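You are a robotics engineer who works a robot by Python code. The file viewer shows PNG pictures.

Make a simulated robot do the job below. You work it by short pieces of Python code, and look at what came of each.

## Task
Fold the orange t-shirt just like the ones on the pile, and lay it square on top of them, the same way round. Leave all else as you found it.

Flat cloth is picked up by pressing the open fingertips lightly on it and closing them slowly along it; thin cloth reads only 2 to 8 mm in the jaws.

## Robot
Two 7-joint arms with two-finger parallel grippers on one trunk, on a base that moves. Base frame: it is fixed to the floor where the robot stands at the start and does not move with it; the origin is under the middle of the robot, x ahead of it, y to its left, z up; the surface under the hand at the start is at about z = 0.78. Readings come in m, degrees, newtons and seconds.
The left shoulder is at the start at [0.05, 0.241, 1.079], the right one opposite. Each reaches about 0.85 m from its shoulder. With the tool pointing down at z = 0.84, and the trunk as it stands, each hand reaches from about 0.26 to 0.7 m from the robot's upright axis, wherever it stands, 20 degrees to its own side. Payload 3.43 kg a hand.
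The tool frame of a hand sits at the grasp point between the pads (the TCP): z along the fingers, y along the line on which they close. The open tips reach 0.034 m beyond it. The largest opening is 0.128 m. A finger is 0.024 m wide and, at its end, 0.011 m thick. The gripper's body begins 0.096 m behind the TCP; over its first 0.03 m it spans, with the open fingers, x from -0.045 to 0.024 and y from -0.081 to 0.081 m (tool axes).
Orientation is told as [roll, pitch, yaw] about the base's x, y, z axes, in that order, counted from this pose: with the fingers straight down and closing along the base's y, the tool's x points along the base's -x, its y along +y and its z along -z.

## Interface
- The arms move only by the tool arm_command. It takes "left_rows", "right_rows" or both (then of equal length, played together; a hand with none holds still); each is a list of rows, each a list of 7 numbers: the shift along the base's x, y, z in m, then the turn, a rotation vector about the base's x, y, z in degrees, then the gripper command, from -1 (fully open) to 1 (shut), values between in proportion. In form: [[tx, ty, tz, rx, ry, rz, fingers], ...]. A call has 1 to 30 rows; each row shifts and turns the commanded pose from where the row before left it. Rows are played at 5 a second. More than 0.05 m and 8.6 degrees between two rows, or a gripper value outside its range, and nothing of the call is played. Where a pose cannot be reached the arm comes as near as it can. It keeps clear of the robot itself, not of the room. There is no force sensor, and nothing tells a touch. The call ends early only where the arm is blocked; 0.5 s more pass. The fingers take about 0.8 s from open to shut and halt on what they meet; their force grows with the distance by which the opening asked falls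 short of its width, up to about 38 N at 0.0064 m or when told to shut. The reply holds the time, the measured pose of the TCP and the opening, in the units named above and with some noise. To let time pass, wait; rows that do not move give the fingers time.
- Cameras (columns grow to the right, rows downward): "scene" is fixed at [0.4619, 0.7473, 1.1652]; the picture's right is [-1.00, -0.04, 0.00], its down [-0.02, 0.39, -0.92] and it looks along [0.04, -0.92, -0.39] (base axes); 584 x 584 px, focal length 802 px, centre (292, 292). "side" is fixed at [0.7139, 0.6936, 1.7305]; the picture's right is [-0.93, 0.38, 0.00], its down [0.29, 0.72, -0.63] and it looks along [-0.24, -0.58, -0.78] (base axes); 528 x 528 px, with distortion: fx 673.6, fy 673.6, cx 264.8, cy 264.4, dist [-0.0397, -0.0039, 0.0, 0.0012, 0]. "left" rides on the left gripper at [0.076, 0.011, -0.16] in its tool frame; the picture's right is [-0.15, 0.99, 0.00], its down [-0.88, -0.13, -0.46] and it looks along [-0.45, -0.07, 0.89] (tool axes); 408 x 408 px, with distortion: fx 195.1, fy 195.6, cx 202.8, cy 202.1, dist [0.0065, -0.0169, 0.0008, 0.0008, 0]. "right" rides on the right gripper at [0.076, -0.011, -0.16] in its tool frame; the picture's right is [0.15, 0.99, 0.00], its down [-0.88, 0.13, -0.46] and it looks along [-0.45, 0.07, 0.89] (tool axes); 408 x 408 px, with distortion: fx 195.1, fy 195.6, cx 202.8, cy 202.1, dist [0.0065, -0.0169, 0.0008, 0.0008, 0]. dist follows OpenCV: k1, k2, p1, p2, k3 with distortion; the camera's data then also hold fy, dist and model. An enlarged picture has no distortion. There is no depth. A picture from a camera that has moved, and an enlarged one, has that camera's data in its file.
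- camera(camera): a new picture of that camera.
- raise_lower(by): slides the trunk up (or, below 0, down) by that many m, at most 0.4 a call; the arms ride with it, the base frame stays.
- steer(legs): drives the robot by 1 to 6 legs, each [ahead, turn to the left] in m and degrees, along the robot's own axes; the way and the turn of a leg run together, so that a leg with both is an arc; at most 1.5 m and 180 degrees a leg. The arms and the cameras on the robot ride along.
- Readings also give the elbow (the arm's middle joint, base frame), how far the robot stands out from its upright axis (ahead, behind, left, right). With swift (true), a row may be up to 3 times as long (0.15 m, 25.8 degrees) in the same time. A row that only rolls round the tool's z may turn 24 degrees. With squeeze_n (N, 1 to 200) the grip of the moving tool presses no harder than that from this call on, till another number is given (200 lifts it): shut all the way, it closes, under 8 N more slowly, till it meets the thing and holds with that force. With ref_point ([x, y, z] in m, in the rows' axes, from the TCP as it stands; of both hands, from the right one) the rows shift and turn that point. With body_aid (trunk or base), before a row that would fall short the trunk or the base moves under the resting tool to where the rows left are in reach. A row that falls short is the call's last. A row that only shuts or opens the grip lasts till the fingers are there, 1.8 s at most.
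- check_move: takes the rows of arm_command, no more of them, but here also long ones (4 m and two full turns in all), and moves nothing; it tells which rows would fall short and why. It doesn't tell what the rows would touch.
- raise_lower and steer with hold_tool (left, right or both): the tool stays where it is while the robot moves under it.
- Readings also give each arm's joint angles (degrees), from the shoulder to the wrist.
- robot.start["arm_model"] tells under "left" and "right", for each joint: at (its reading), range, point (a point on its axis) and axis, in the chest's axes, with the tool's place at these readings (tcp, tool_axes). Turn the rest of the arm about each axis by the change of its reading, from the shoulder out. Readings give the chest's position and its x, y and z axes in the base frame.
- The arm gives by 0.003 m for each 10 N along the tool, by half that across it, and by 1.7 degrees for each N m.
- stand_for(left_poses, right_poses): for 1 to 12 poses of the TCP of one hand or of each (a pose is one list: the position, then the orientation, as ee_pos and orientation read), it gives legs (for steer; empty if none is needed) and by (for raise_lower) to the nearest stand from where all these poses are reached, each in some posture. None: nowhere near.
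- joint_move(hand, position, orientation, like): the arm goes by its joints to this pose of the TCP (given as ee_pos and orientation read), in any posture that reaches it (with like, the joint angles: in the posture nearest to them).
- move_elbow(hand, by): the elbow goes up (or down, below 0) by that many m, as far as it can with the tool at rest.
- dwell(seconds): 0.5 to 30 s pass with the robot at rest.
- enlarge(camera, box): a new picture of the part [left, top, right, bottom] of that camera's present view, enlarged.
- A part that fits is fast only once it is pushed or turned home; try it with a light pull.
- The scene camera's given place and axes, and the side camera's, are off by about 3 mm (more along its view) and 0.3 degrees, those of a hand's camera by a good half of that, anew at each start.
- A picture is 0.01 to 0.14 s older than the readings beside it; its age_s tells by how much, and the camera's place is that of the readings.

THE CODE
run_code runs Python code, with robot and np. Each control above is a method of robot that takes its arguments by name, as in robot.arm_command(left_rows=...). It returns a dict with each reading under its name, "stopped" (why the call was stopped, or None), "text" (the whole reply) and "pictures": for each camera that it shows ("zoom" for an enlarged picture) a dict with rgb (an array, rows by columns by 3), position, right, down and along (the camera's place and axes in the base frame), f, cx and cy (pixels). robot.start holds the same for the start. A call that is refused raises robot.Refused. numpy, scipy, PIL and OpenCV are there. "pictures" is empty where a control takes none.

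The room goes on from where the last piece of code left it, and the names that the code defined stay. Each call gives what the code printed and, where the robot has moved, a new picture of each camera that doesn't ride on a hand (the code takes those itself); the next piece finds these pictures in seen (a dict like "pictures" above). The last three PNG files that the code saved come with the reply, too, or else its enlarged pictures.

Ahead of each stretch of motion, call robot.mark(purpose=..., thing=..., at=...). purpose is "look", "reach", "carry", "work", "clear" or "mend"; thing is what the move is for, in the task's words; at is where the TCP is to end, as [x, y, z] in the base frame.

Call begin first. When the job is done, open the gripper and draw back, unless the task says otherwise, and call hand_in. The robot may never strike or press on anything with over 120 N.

Request:
begin()

```text
The code runs in /workdir/runs/start0.
t: 0.0
left_ee_pos: [0.4644, 0.3161, 0.9381]
left_orientation: [0.0, 0.0, 0.0]
left_finger_gap: 0.1278
left_joint angles: [78.2, 53.4, -55.9, 97.5, 85.8, -115.2, 41.1]
left_elbow: [0.2454, 0.4792, 1.0476]
right_ee_pos: [0.4313, -0.0862, 1.011]
right_orientation: [0.0, 0.1, 0.0]
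right_finger_gap: 0.128
right_joint angles: [96.1, 22.2, -66.5, 93.9, -81.9, 115.2, -105.3]
right_elbow: [0.3367, -0.3402, 1.1176]
trunk travel left (down, up): [-0.25, 0.151]
robot x, y, heading: [-0.0021, -0.0035, -0.2]
stands out: [0.513, 0.28, 0.552, 0.409]
chest position: [0.0005, -0.0005, 1.0792]
chest axes: [[1.0, 0.0, 0.0], [0.0, 1.0, 0.0], [0.0, 0.0, 1.0]]
at 0 s; pictures: scene, side
```

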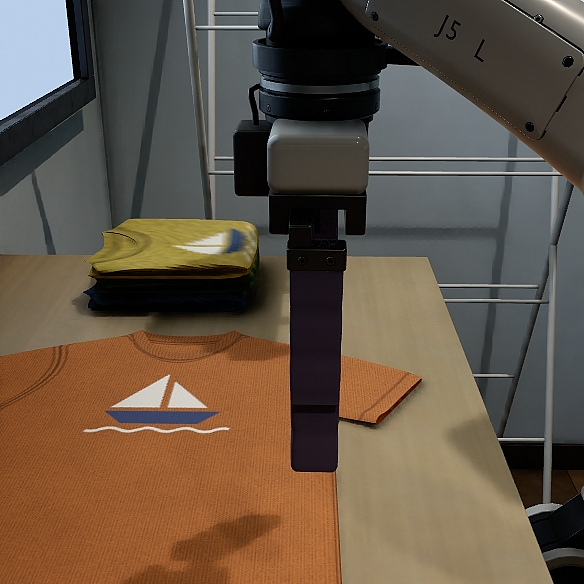

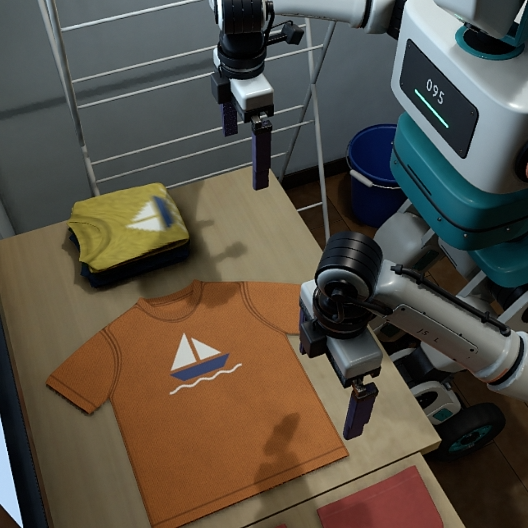

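```python
from PIL import Image
import cv2, pprint
s=robot.start
print(s.keys())
for k,v in s.items():
    if k not in('pictures','text'): print(k, v)
for k,v in s['pictures'].items():
    print(k,{a:(b if a!='rgb' else b.shape) for a,b in v.items()})
def save(p,name,sc=1):
    im=Image.fromarray(p['rgb'] if isinstance(p,dict) else p)
    if sc!=1: im=im.resize((int(im.width*sc),int(im.height*sc)),Image.LANCZOS)
    im.save(name)
L=robot.camera(camera='left')['pictures']['left']; R=robot.camera(camera='right')['pictures']['right']
save(L,'l.png',2); save(R,'r.png',2)
z=robot.enlarge(camera='scene',box=[60,170,290,400])['pictures']['zoom']; save(z,'z.png')
print({a:(b if a!='rgb' else b.shape) for a,b in z.items()})
print({a:(b if a!='rgb' else b.shape) for a,b in L.items()})
```

```text
dict_keys(['stopped', 'text', 't', 'left_ee_pos', 'left_orientation', 'left_finger_gap', 'left_joint angles', 'left_elbow', 'right_ee_pos', 'right_orientation', 'right_finger_gap', 'right_joint angles', 'right_elbow', 'trunk travel left (down, up)', 'robot x, y, heading', 'stands out', 'chest position', 'chest axes', 'pictures', 'arm_model'])
stopped None
t 0.0
left_ee_pos [0.4644, 0.3161, 0.9381]
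left_orientation [0.0, 0.0, 0.0]
left_finger_gap 0.1278
left_joint angles [78.2, 53.4, -55.9, 97.5, 85.8, -115.2, 41.1]
left_elbow [0.2454, 0.4792, 1.0476]
right_ee_pos [0.4313, -0.0862, 1.011]
right_orientation [0.0, 0.1, 0.0]
right_finger_gap 0.128
right_joint angles [96.1, 22.2, -66.5, 93.9, -81.9, 115.2, -105.3]
right_elbow [0.3367, -0.3402, 1.1176]
trunk travel left (down, up) [-0.25, 0.151]
robot x, y, heading [-0.0021, -0.0035, -0.2]
stands out [0.513, 0.28, 0.552, 0.409]
chest position [0.0005, -0.0005, 1.0792]
chest axes [[1.0, 0.0, 0.0], [0.0, 1.0, 0.0], [0.0, 0.0, 1.0]]
arm_model {'left': {'at': [78.21, 53.35, -55.91, 97.48, 85.77, -115.17, 41.11], 'range': [[-66.0, 170.0], [-23.0, 147.0], [-147.0, 147.0], [2.0, 144.0], [-164.0, 164.0], [-115.0, 115.0], [-172.0, 172.0]], 'point': [[0.05, 0.1767, 0.0], [0.05, 0.2411, 0.0], [0.1043, 0.3158, -0.0113], [0.2464, 0.48, -0.0295], [0.3255, 0.4375, 0.0099], [0.4647, 0.3162, 0.0967], [0.4647, 0.3162, 0.0417]], 'axis': [[0.0, -1.0, 0.0], [0.2043, 0.0, 0.9789], [-0.5843, -0.8023, 0.122], [0.271, -0.3345, -0.9026], [-0.6824, 0.5946, -0.4252], [-0.6571, -0.7538, 0.0004], [0.0003, 0.0003, 1.0]], 'slides': [False, False, False, False, False, False, False], 'tcp': [0.4647, 0.3162, -0.1393], 'tool_axes': [[-1.0, -0.0006, 0.0003], [-0.0006, 1.0, -0.0003], [-0.0003, -0.0003, -1.0]]}, 'right': {'at': [96.08, 22.21, -66.52, 93.92, -81.91, 115.16, -105.32], 'range': [[-66.0, 170.0], [-23.0, 147.0], [-147.0, 147.0], [2.0, 144.0], [-164.0, 164.0], [-115.0, 115.0], [-172.0, 172.0]], 'point': [[0.05, -0.1768, 0.0], [0.05, -0.2412, 0.0], [0.1356, -0.2763, 0.0091], [0.3414, -0.3413, 0.0391], [0.3832, -0.2639, 0.0824], [0.4319, -0.0858, 0.1691], [0.4319, -0.0858, 0.1141]], 'axis': [[0.0, -1.0, 0.0], [0.1059, 0.0, -0.9944], [0.9206, -0.378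, 0.0981], [-0.2469, -0.3688, 0.8961], [0.239, 0.873, 0.4251], [-0.9645, 0.264, 0.0], [0.0, -0.0001, -1.0]], 'slides': [False, False, False, False, False, False, False], 'tcp': [0.4319, -0.0858, -0.0669], 'tool_axes': [[-1.0, -0.0002, 0.0], [-0.0002, 1.0, -0.0001], [0.0, -0.0001, -1.0]]}}
scene {'position': array([0.4619, 0.7473, 1.1652]), 'right': array([-0.9991, -0.0419,  0.    ]), 'down': array([-0.0165,  0.3932, -0.9193]), 'along': array([ 0.0385, -0.9185, -0.3936]), 'f': 802.3, 'cx': 292.0, 'cy': 292.0, 'age_s': 0.021, 'rgb': (584, 584, 3)}
right {'position': array([ 0.3549, -0.0967,  1.1712]), 'right': array([-1.466e-01,  9.892e-01, -2.000e-04]), 'down': array([0.8805, 0.1305, 0.4557]), 'along': array([ 0.4508,  0.0666, -0.8901]), 'f': 195.1, 'cx': 202.8, 'cy': 202.1, 'fy': 195.6, 'dist': array([ 0.0065, -0.0169,  0.0008,  0.0008,  0.    ]), 'model': 'radial', 'age_s': 0.014, 'rgb': (408, 408, 3)}
left {'position': array([0.3891, 0.3266, 1.1005]), 'right': array([1.452e-01, 9.894e-01, 6.000e-04]), 'down': array([ 0.8806, -0.1296,  0.4558]), 'along': array([ 0.4511, -0.0657, -0.89  ]), 'f': 195.1, 'cx': 202.8, 'cy': 202.1, 'fy': 195.6, 'dist': array([ 0.0065, -0.0169,  0.0008,  0.0008,  0.    ]), 'model': 'radial', 'age_s': 0.025, 'rgb': (408, 408, 3)}
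side {'position': array([0.7139, 0.6936, 1.7305]), 'right': array([-0.9262,  0.377 ,  0.    ]), 'down': array([ 0.2929,  0.7196, -0.6295]), 'along': array([-0.2373, -0.5831, -0.777 ]), 'f': 673.6, 'cx': 264.8, 'cy': 264.4, 'fy': 673.6, 'dist': array([-0.0397, -0.0039,  0.    ,  0.0012,  0.    ]), 'model': 'radial', 'age_s': 0.016, 'rgb': (528, 528, 3)}
{'position': array([0.4619, 0.7473, 1.1652]), 'right': array([-0.9991, -0.0419,  0.    ]), 'down': array([-0.0165,  0.3932, -0.9193]), 'along': array([ 0.0385, -0.9185, -0.3936]), 'f': 2037.1, 'cx': 589.1, 'cy': 309.8, 'age_s': 0.021, 'rgb': (584, 584, 3)}
{'position': array([0.3891, 0.3266, 1.1005]), 'right': array([1.452e-01, 9.894e-01, 6.000e-04]), 'down': array([ 0.8806, -0.1296,  0.4558]), 'along': array([ 0.4511, -0.0657, -0.89  ]), 'f': 195.1, 'cx': 202.8, 'cy': 202.1, 'fy': 195.6, 'dist': array([ 0.0065, -0.0169,  0.0008,  0.0008,  0.    ]), 'model': 'radial', 'age_s': 0.025, 'rgb': (408, 408, 3)}
at 0 s; pictures: l.png, r.png, z.png
```

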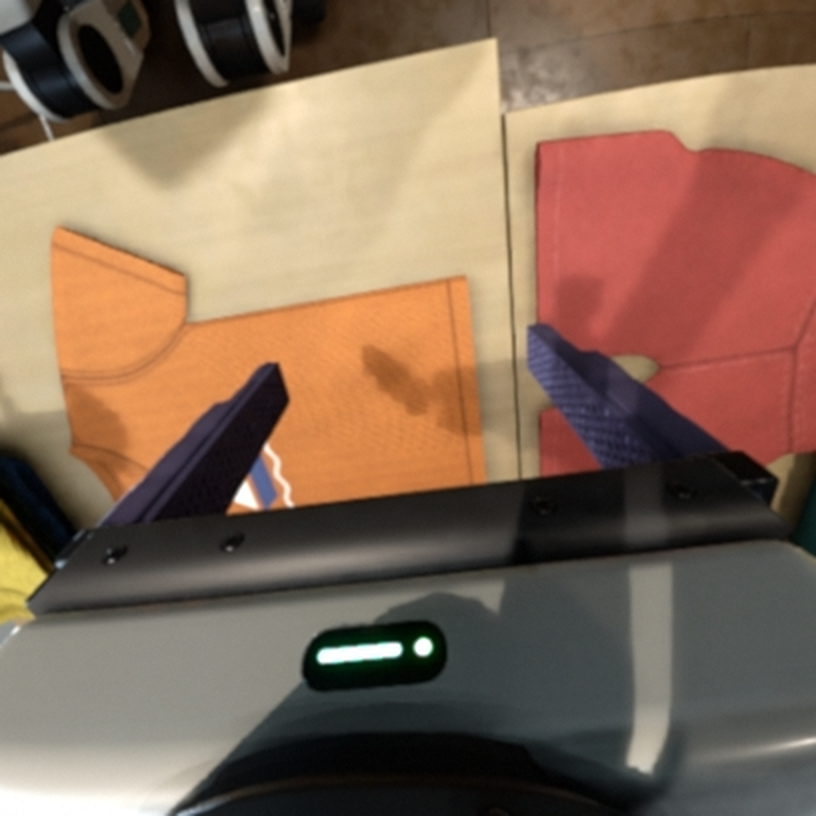

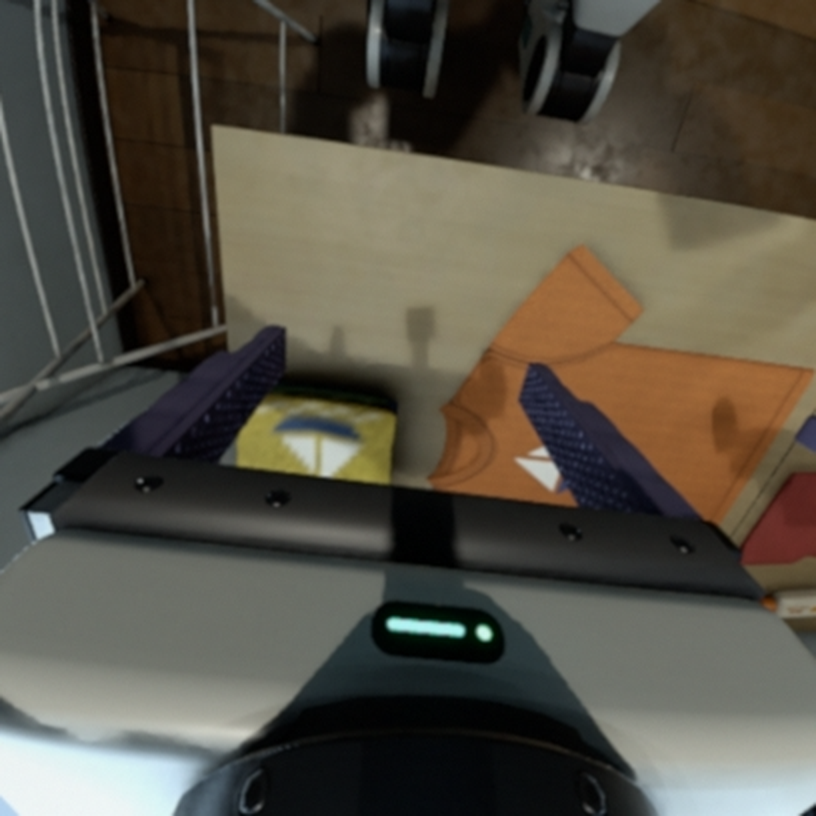

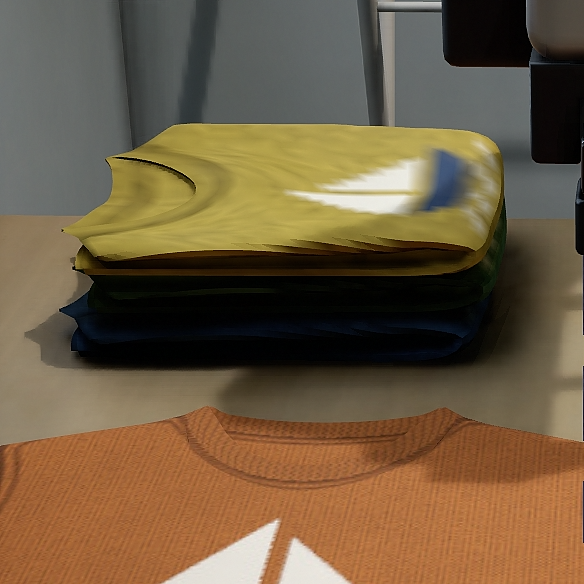

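```python
z1=robot.enlarge(camera='side',box=[55,165,205,315])['pictures']['zoom']; save(z1,'z1.png',1.7)
z2=robot.enlarge(camera='scene',box=[75,205,175,320])['pictures']['zoom']; save(z2,'z2.png',1.7)
z3=robot.enlarge(camera='scene',box=[170,205,275,320])['pictures']['zoom']; save(z3,'z3.png',1.7)
```

```text
at 0 s; pictures: z1.png, z2.png, z3.png
```

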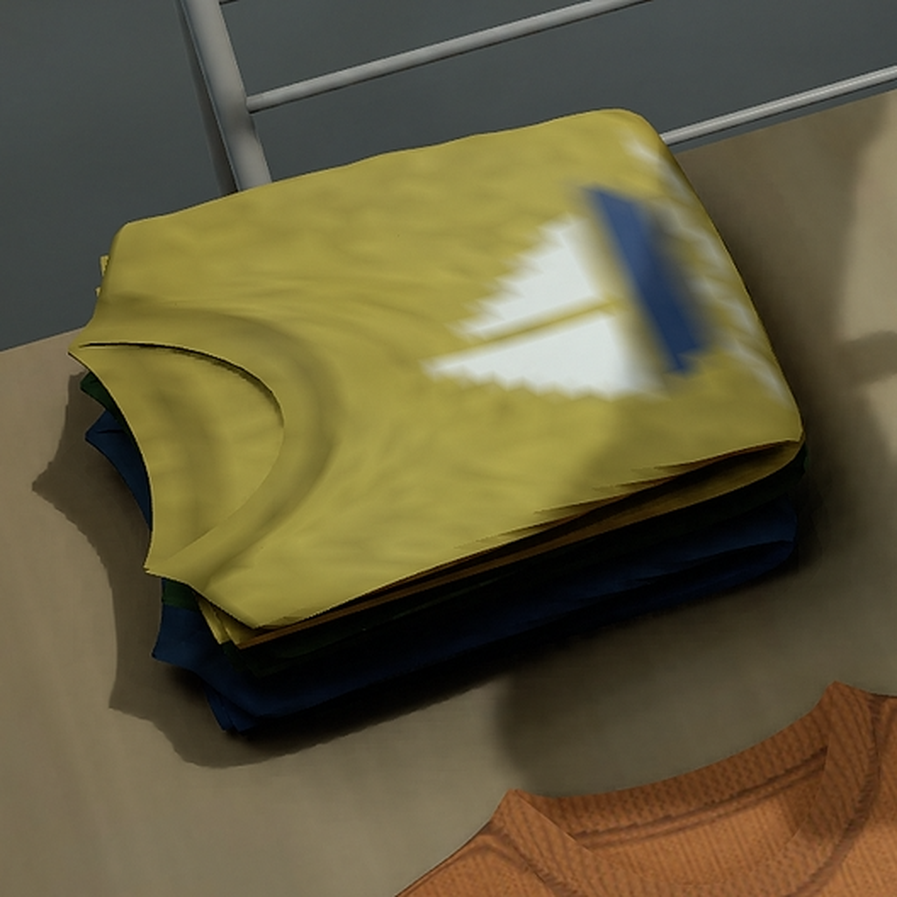

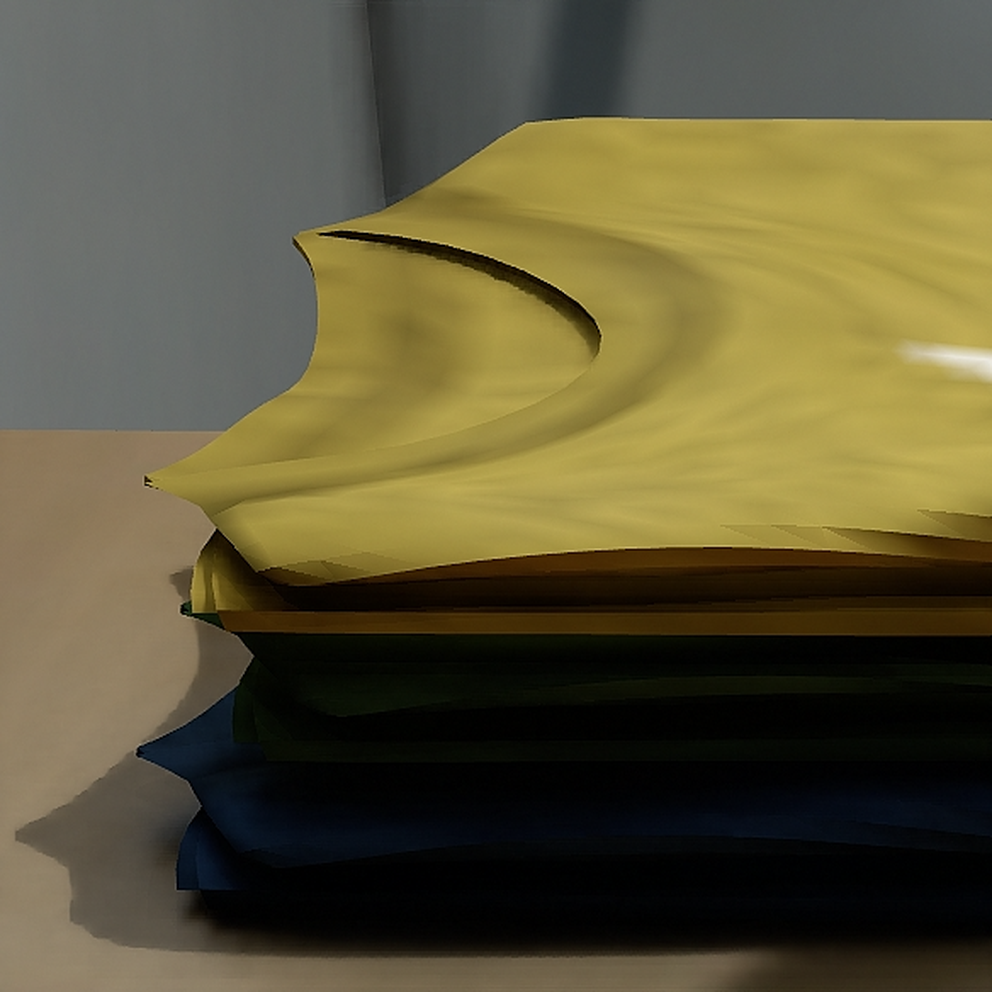

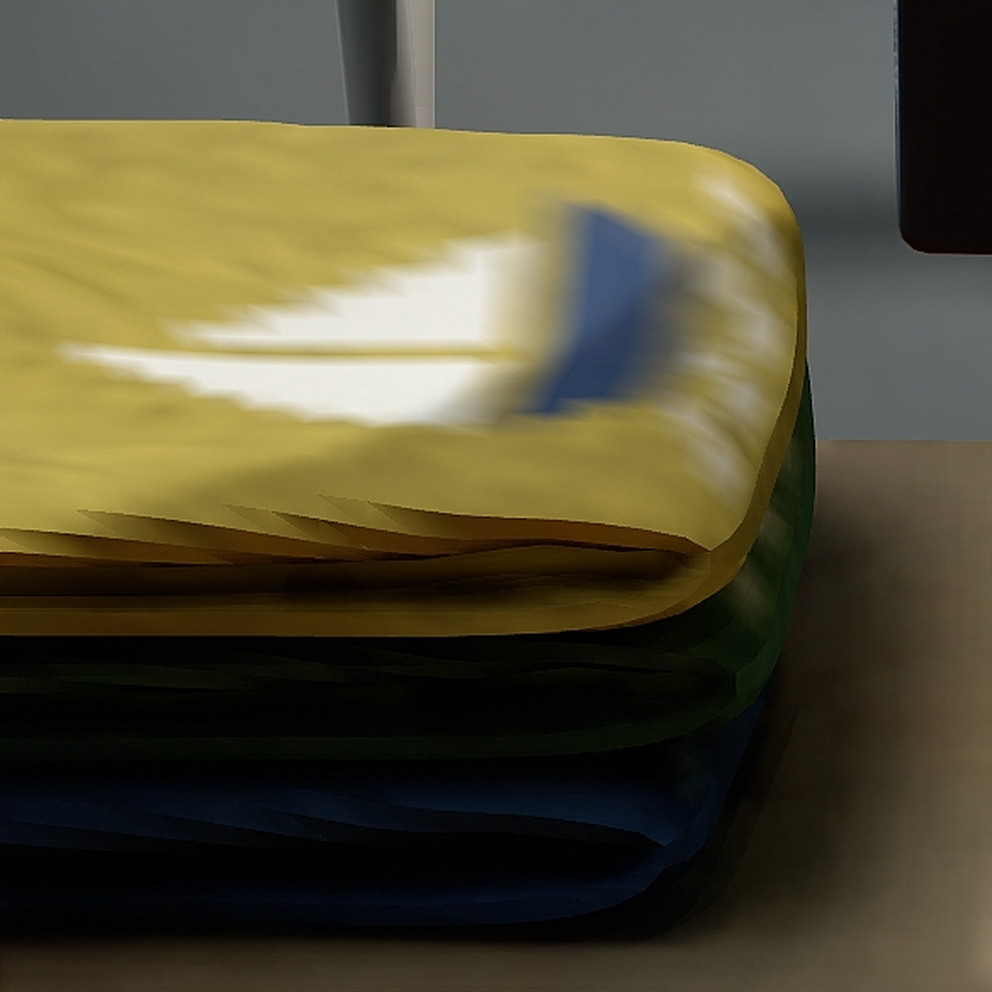

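```python
def proj(p,X):
    X=np.asarray(X,float); d=X-p['position']
    x=d@p['right']; y=d@p['down']; z=d@p['along']
    x=x/z; y=y/z
    if 'dist' in p and p['dist'] is not None:
        k1,k2,p1,p2,k3=p['dist']; r2=x*x+y*y; c=1+k1*r2+k2*r2**2+k3*r2**3
        x,y=x*c+2*p1*x*y+p2*(r2+2*x*x), y*c+p1*(r2+2*y*y)+2*p2*x*y
    return np.stack([p['cx']+p['f']*x, p['cy']+p.get('fy',p['f'])*y],-1)
def ray(p,u,v):
    x=(u-p['cx'])/p['f']; y=(v-p['cy'])/p.get('fy',p['f'])
    if 'dist' in p and p['dist'] is not None:
        q=cv2.undistortPoints(np.array([[[x,y]]],float),np.eye(3),np.array(p['dist'],float))[0,0]; x,y=q
    d=p['along']+x*p['right']+y*p['down']; return d/np.linalg.norm(d)
def hit(p,u,v,z=0.78):
    d=ray(p,u,v); t=(z-p['position'][2])/d[2]; return p['position']+t*d
def tri(*obs):
    A=np.zeros((3,3)); b=np.zeros(3)
    for p,u,v in obs:
        d=ray(p,u,v); M=np.eye(3)-np.outer(d,d); A+=M; b+=M@p['position']
    X=np.linalg.solve(A,b)
    return X,[round(float(np.linalg.norm(np.cross(X-p['position'],ray(p,u,v)))),4) for p,u,v in obs]
def top(p,z=0.78,xr=(0.2,1.0),yr=(-0.55,0.55),res=0.001,grid=True):
    xs=np.arange(xr[1],xr[0],-res); ys=np.arange(yr[1],yr[0],-res)
    X,Y=np.meshgrid(xs,ys,indexing='ij')
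    P=np.stack([X,Y,np.full_like(X,z)],-1)
    uv=proj(p,P).astype(np.float32)
    front=((P-p['position'])@p['along'])>0.02
    uv[~front]=-10
    im=cv2.remap(p['rgb'],uv[...,0],uv[...,1],cv2.INTER_CUBIC)
    if grid:
        ov=im.copy()
        for x in np.arange(np.ceil(xr[0]*20)/20,xr[1],0.05):
            r=int(round((xr[1]-x)/res)); cv2.line(ov,(0,r),(im.shape[1],r),(0,255,255),1)
        for y in np.arange(np.ceil(yr[0]*20)/20,yr[1],0.05):
            c=int(round((yr[1]-y)/res)); cv2.line(ov,(c,0),(c,im.shape[0]),(0,255,255),1)
        im=cv2.addWeighted(im,0.75,ov,0.25,0)
        for x in np.arange(np.ceil(xr[0]*20)/20,xr[1],0.05):
            r=int(round((xr[1]-x)/res)); cv2.putText(im,'%.2f'%x,(2,r-2),0,0.4,(255,255,255),1)
        for y in np.arange(np.ceil(yr[0]*20)/20,yr[1],0.05):
            c=int(round((yr[1]-y)/res)); cv2.putText(im,'%.2f'%y,(c+2,12),0,0.4,(255,255,255),1)
    return im
SC=s['pictures']['scene']; SD=s['pictures']['side']
save(top(SD),'t1.png'); save(top(SC),'t2.png'); save(top(R),'t3.png')
```

```text
at 0 s; pictures: t1.png, t2.png, t3.png
```

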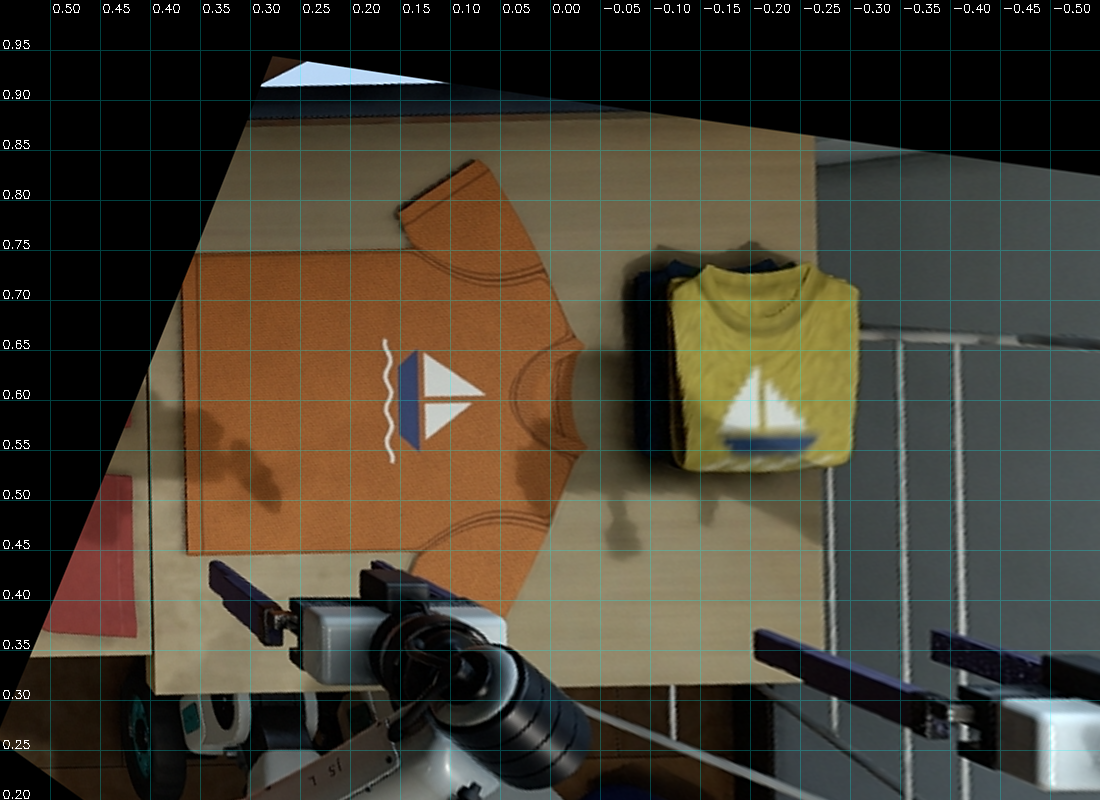

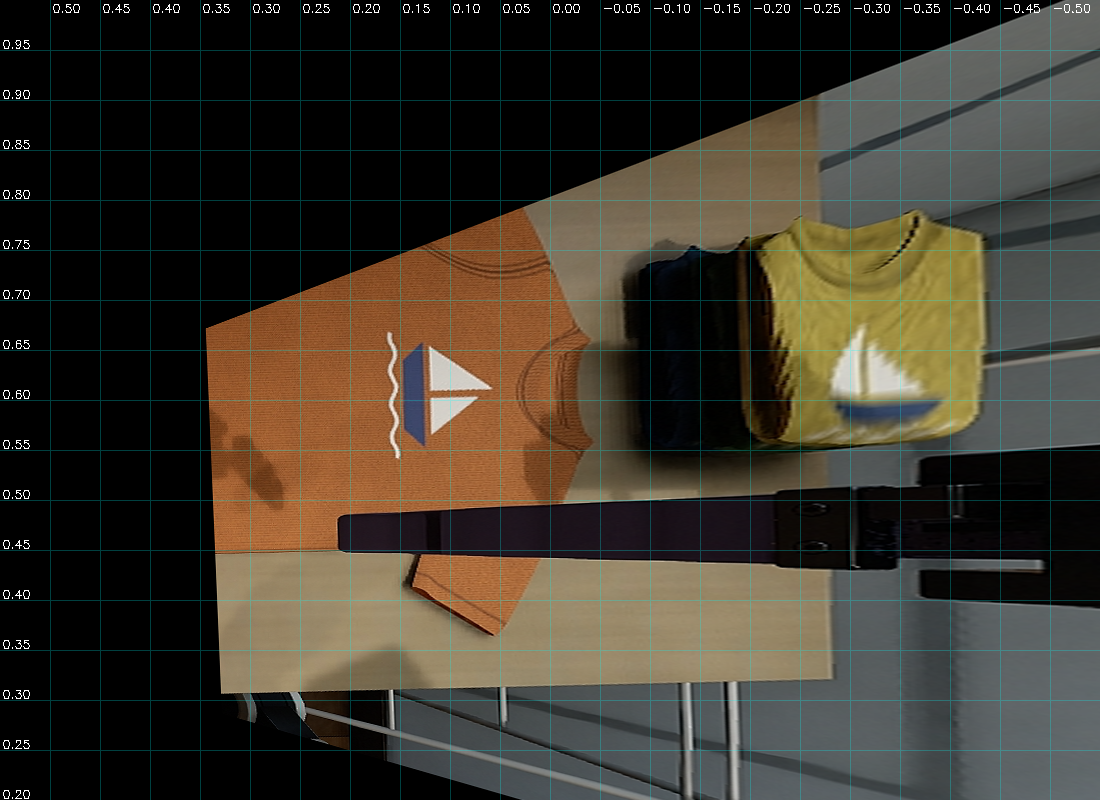

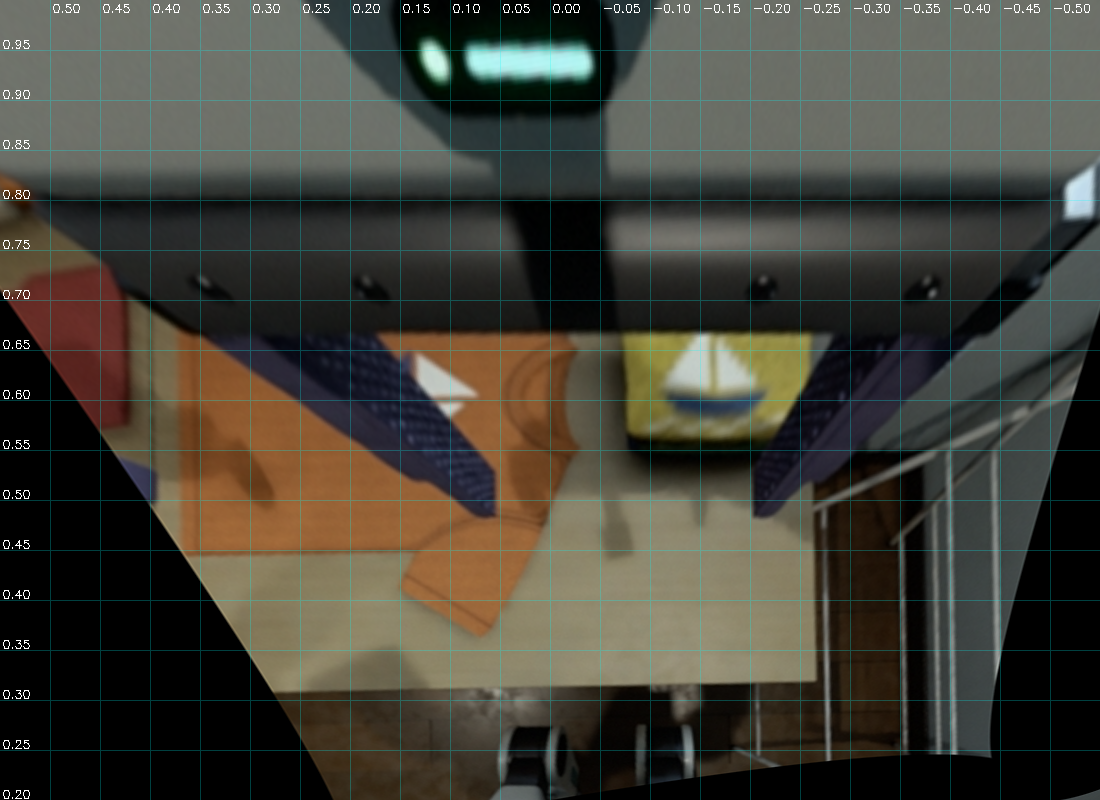

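```python
k=1.7
for n,a,zz,b in [('collar near',(147,570),z2,(146,481)),('collar far',(70,352),z2,(294,240)),('sh near',(258,627),z2,(270,578)),('sh far',(125,225),z2,(527,123)),('fold near',(803,437),z3,(710,550)),('sail tip',(422,368),z3,(58,350)),('hull a',(585,187),z3,(575,203)),('hull b',(675,375),z3,(530,412)),('blue collar',(152,657),z2,(137,752)),('blue bottom',(222,730),z2,(190,890))]:
    print(n,tri((z1,a[0]/k,a[1]/k),(zz,b[0]/k,b[1]/k)))
za=robot.enlarge(camera='side',box=[120,260,270,410])['pictures']['zoom']; save(za,'z1.png',2)
zb=robot.enlarge(camera='scene',box=[70,300,250,480])['pictures']['zoom']; save(zb,'z2.png',2)
zc=robot.enlarge(camera='side',box=[0,328,200,528])['pictures']['zoom']; save(zc,'z3.png',2)
```

```text
collar near (array([ 0.73519523, -0.10591432,  0.83545488]), [0.0019, 0.0019])
collar far (array([ 0.73851019, -0.19633557,  0.83836577]), [0.0021, 0.0021])
sh near (array([ 0.71020181, -0.07386282,  0.8346399 ]), [0.0018, 0.0018])
sh far (array([ 0.71255872, -0.23683071,  0.84373884]), [0.003, 0.003])
fold near (array([ 0.54444856, -0.08028509,  0.83885717]), [0.0021, 0.0021])
sail tip (array([ 0.64163214, -0.14895363,  0.83978704]), [0.0018, 0.0018])
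hull a (array([ 0.57555375, -0.19914512,  0.84502797]), [0.0015, 0.0015])
hull b (array([ 0.57232286, -0.11373267,  0.84450548]), [0.0012, 0.0012])
blue collar (array([ 0.74170755, -0.1088622 ,  0.79463809]), [0.0017, 0.0017])
blue bottom (array([ 0.72820587, -0.08138836,  0.78638146]), [0.0011, 0.0011])
at 0 s; pictures: z1.png, z2.png, z3.png
```

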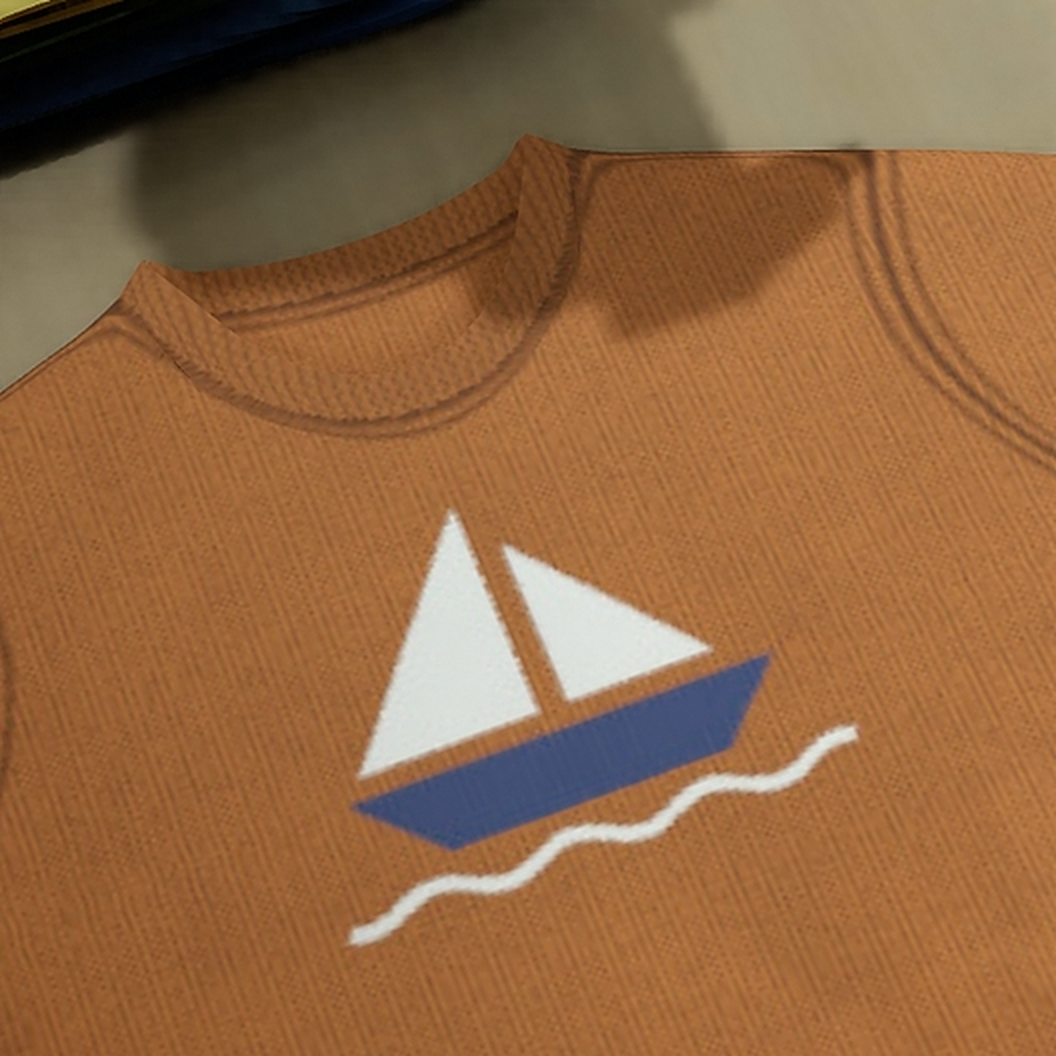

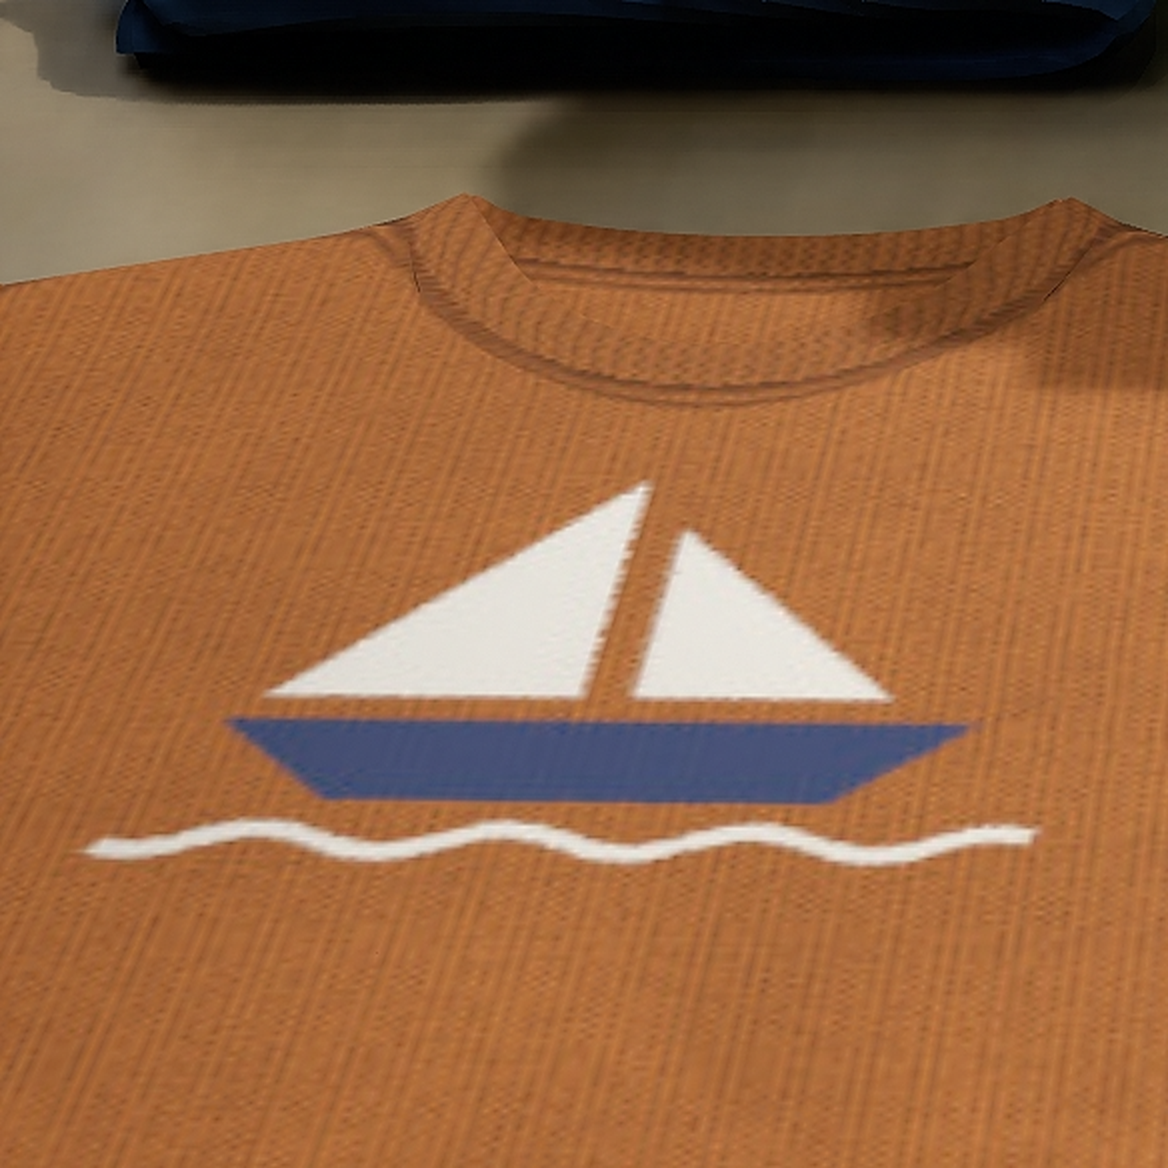

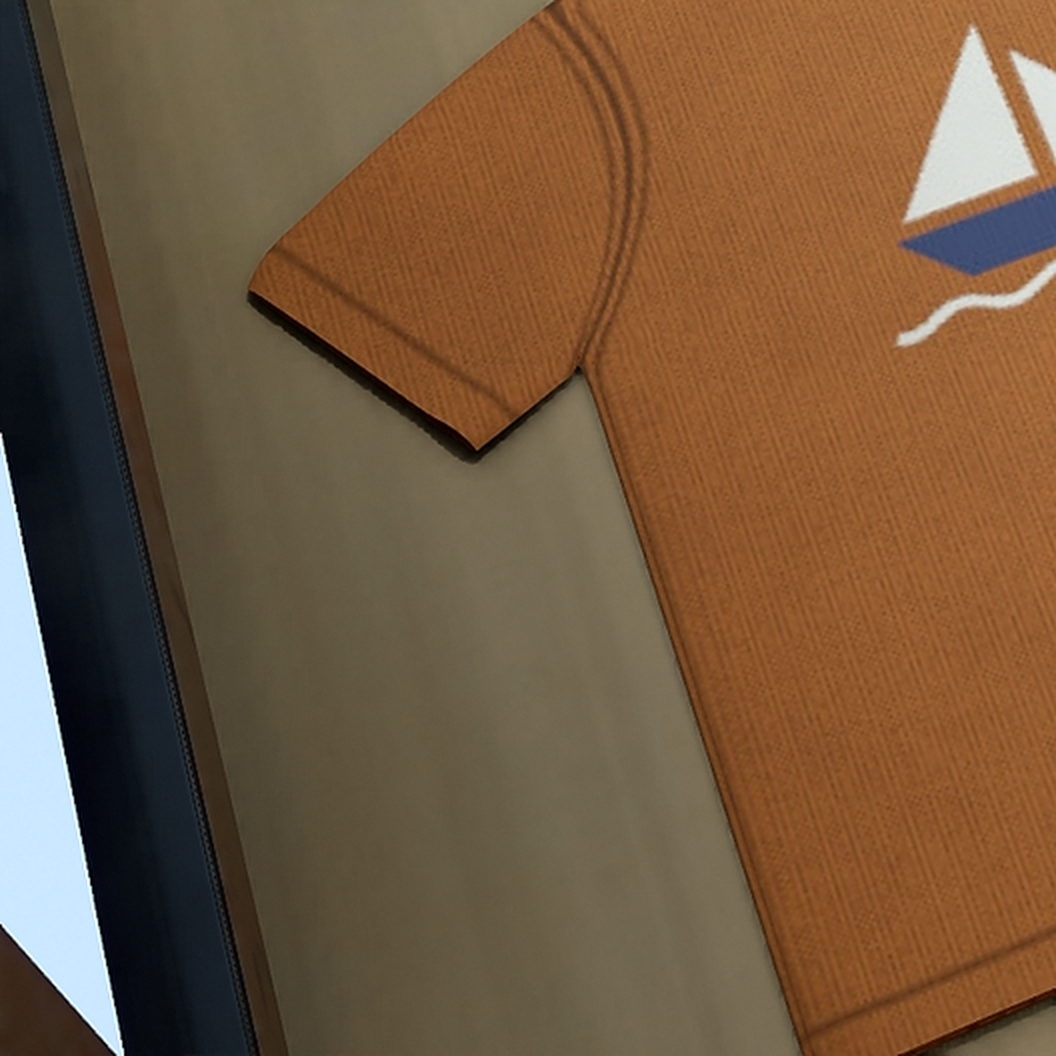

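```python
for n,a,b in [('sail tip',(452,508),(649,481)),('sail l',(358,779),(265,697)),('hull r',(771,654),(972,726)),('collar l',(145,260),(466,193)),('collar r',(529,133),(1070,198))]:
    print(n,tri((za,a[0]/2,a[1]/2),(zb,b[0]/2,b[1]/2)))
for n,a in [('sail tip',(452,508))]:
    print(hit(za,226,254,0.783))
# table corners: side, scene, right, left
print('tbl corner R',tri((SC,428,257),(R,212/2,125/2)), hit(SC,428,257),hit(R,106,62.5))
print('tbl corner L',tri((SD,440,441),(L,496/2,38/2)), hit(SD,440,441),hit(L,248,19))
print('hem corner',tri((SD,348,456),(L,466/2,276/2)))
print('sleeve',tri((SC,422,379),(R,582/2,245/2),(L,57/2,226/2)))
# TV lower edge: plane intersection
def plane(p,a,b):
    n=np.cross(ray(p,*a),ray(p,*b)); n/=np.linalg.norm(n); return n,n@p['position']
n1,d1=plane(SC,(0,165),(95,97)); n2,d2=plane(zc,(30/2,0),(250/2,1056/2))
for y in (-0.3,0,0.3):
    print(np.linalg.solve(np.array([n1,n2,[0,1,0]]),[d1,d2,y]))
zd=robot.enlarge(camera='side',box=[200,328,400,528])['pictures']['zoom']; save(zd,'z1.png',2)
ze=robot.enlarge(camera='side',box=[280,0,528,400])['pictures']['zoom']; save(ze,'z2.png',2)
zf=robot.enlarge(camera='scene',box=[0,0,260,260])['pictures']['zoom']; save(zf,'z3.png',1.5)
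```

```text
sail tip (array([0.60697906, 0.07124571, 0.78777685]), [0.0014, 0.0014])
sail l (array([0.64923327, 0.13287042, 0.78701118]), [0.0014, 0.0014])
hull r (array([0.55059681, 0.13728723, 0.78745805]), [0.0012, 0.0012])
collar l (array([ 0.65525995, -0.02723841,  0.78693604]), [0.0019, 0.0019])
collar r (array([ 0.55463435, -0.02956202,  0.78679917]), [0.0017, 0.0017])
[0.60522105 0.06726074 0.783     ]
tbl corner R (array([ 0.32152755, -0.2615784 ,  0.78689951]), [0.0011, 0.0011]) [ 0.32008779 -0.28000893  0.78      ] [ 0.31981951 -0.26441823  0.78      ]
tbl corner L (array([0.30602869, 0.39607636, 0.77858051]), [0.0019, 0.0019]) [0.30857326 0.39617546 0.78      ] [0.30455527 0.39641041 0.78      ]
hem corner (array([0.4467472 , 0.365791  , 0.78084359]), [0.001, 0.001])
sleeve (array([0.3645896 , 0.06827981, 0.78555259]), [0.001, 0.0004, 0.0007])
[ 0.86503139 -0.3         0.91979589]
[0.86243088 0.         0.91558987]
[0.85983038 0.3        0.91138386]
at 0 s; pictures: z1.png, z2.png, z3.png
```

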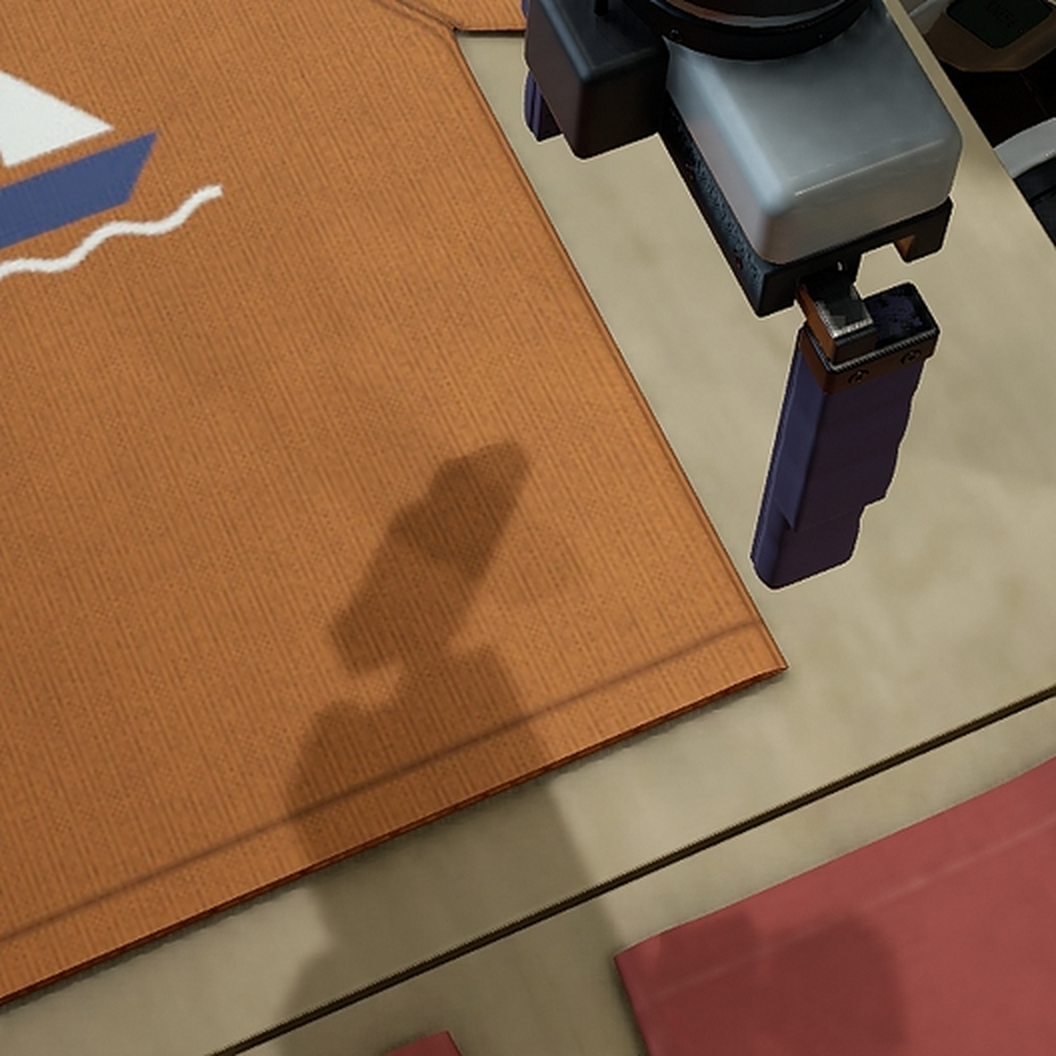

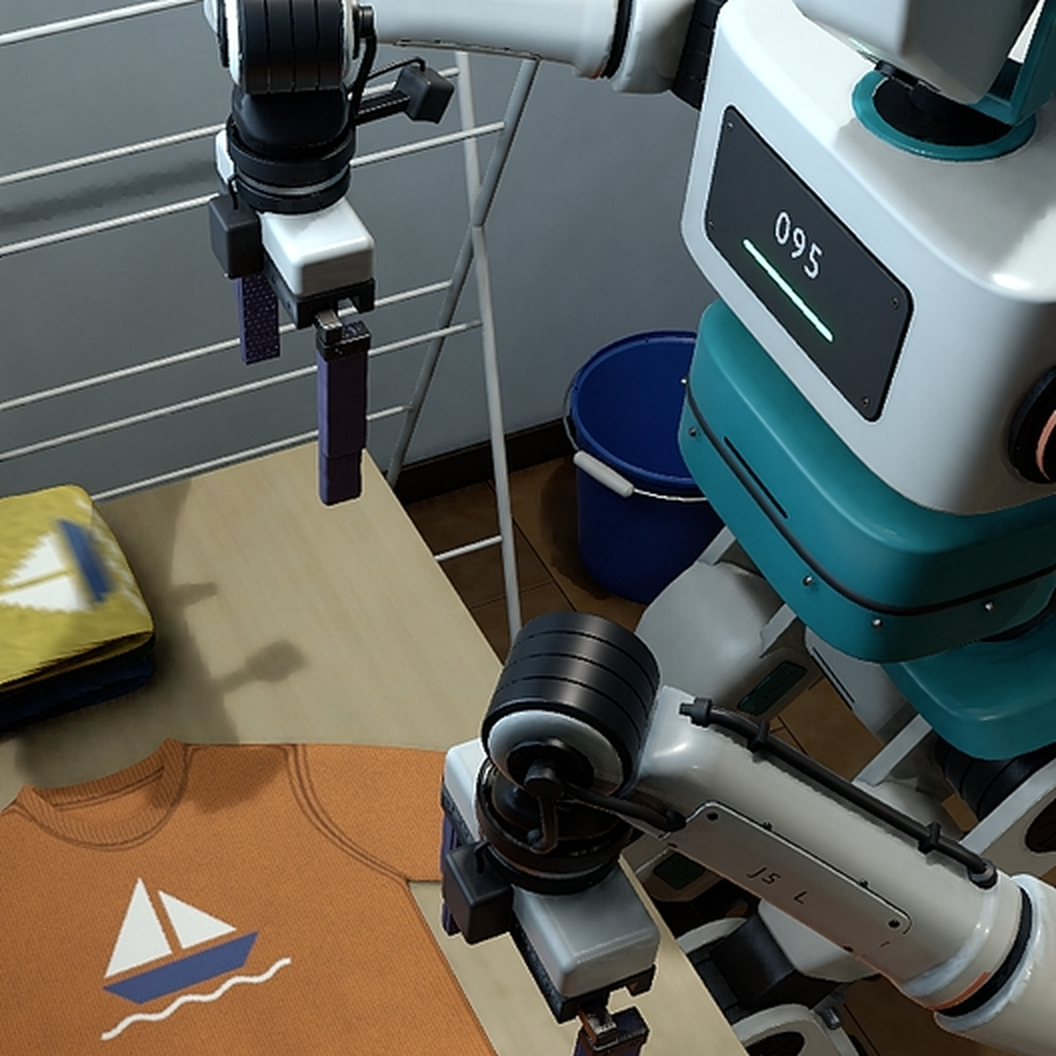

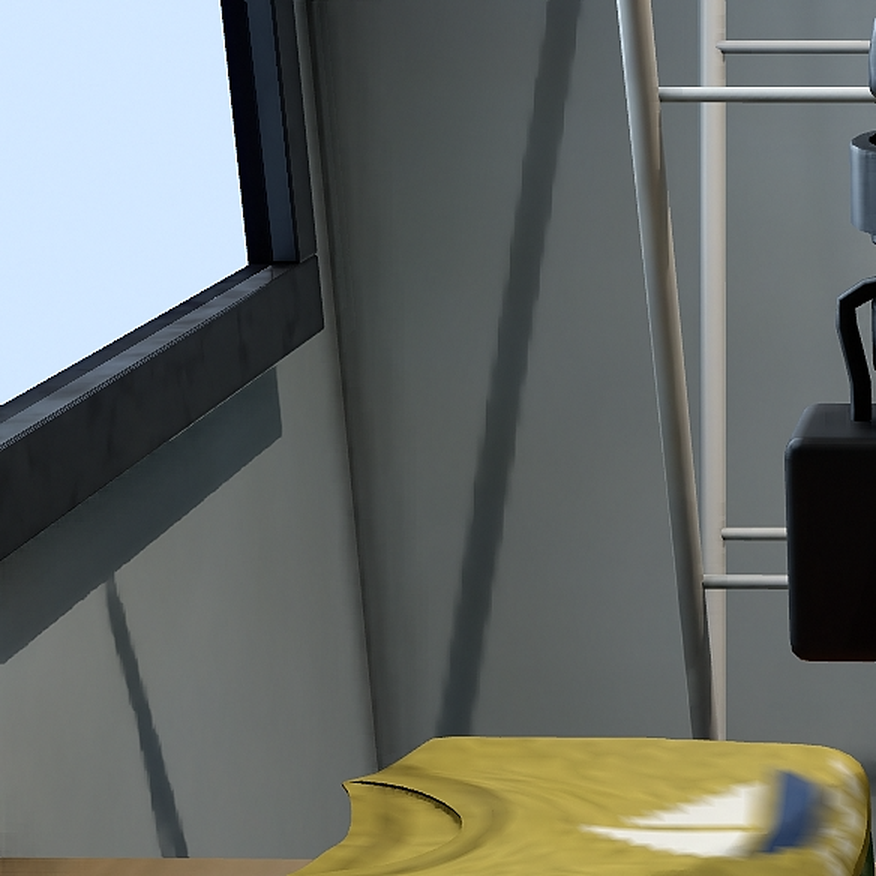

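```python
ze=robot.enlarge(camera='side',box=[330,230,528,528])['pictures']['zoom']; save(ze,'z1.png',2)
zf=robot.enlarge(camera='right',box=[80,0,340,130])['pictures']['zoom']
im=(255*(zf['rgb']/255.)**0.55).astype(np.uint8); save(im,'z2.png',2.5)
zg=robot.enlarge(camera='scene',box=[400,330,584,584])['pictures']['zoom']
im=(255*(zg['rgb']/255.)**0.55).astype(np.uint8); save(im,'z3.png',1.6)
print(zf['rgb'].shape)
```

```text
(408, 408, 3)
at 0 s; pictures: z1.png, z2.png, z3.png
```

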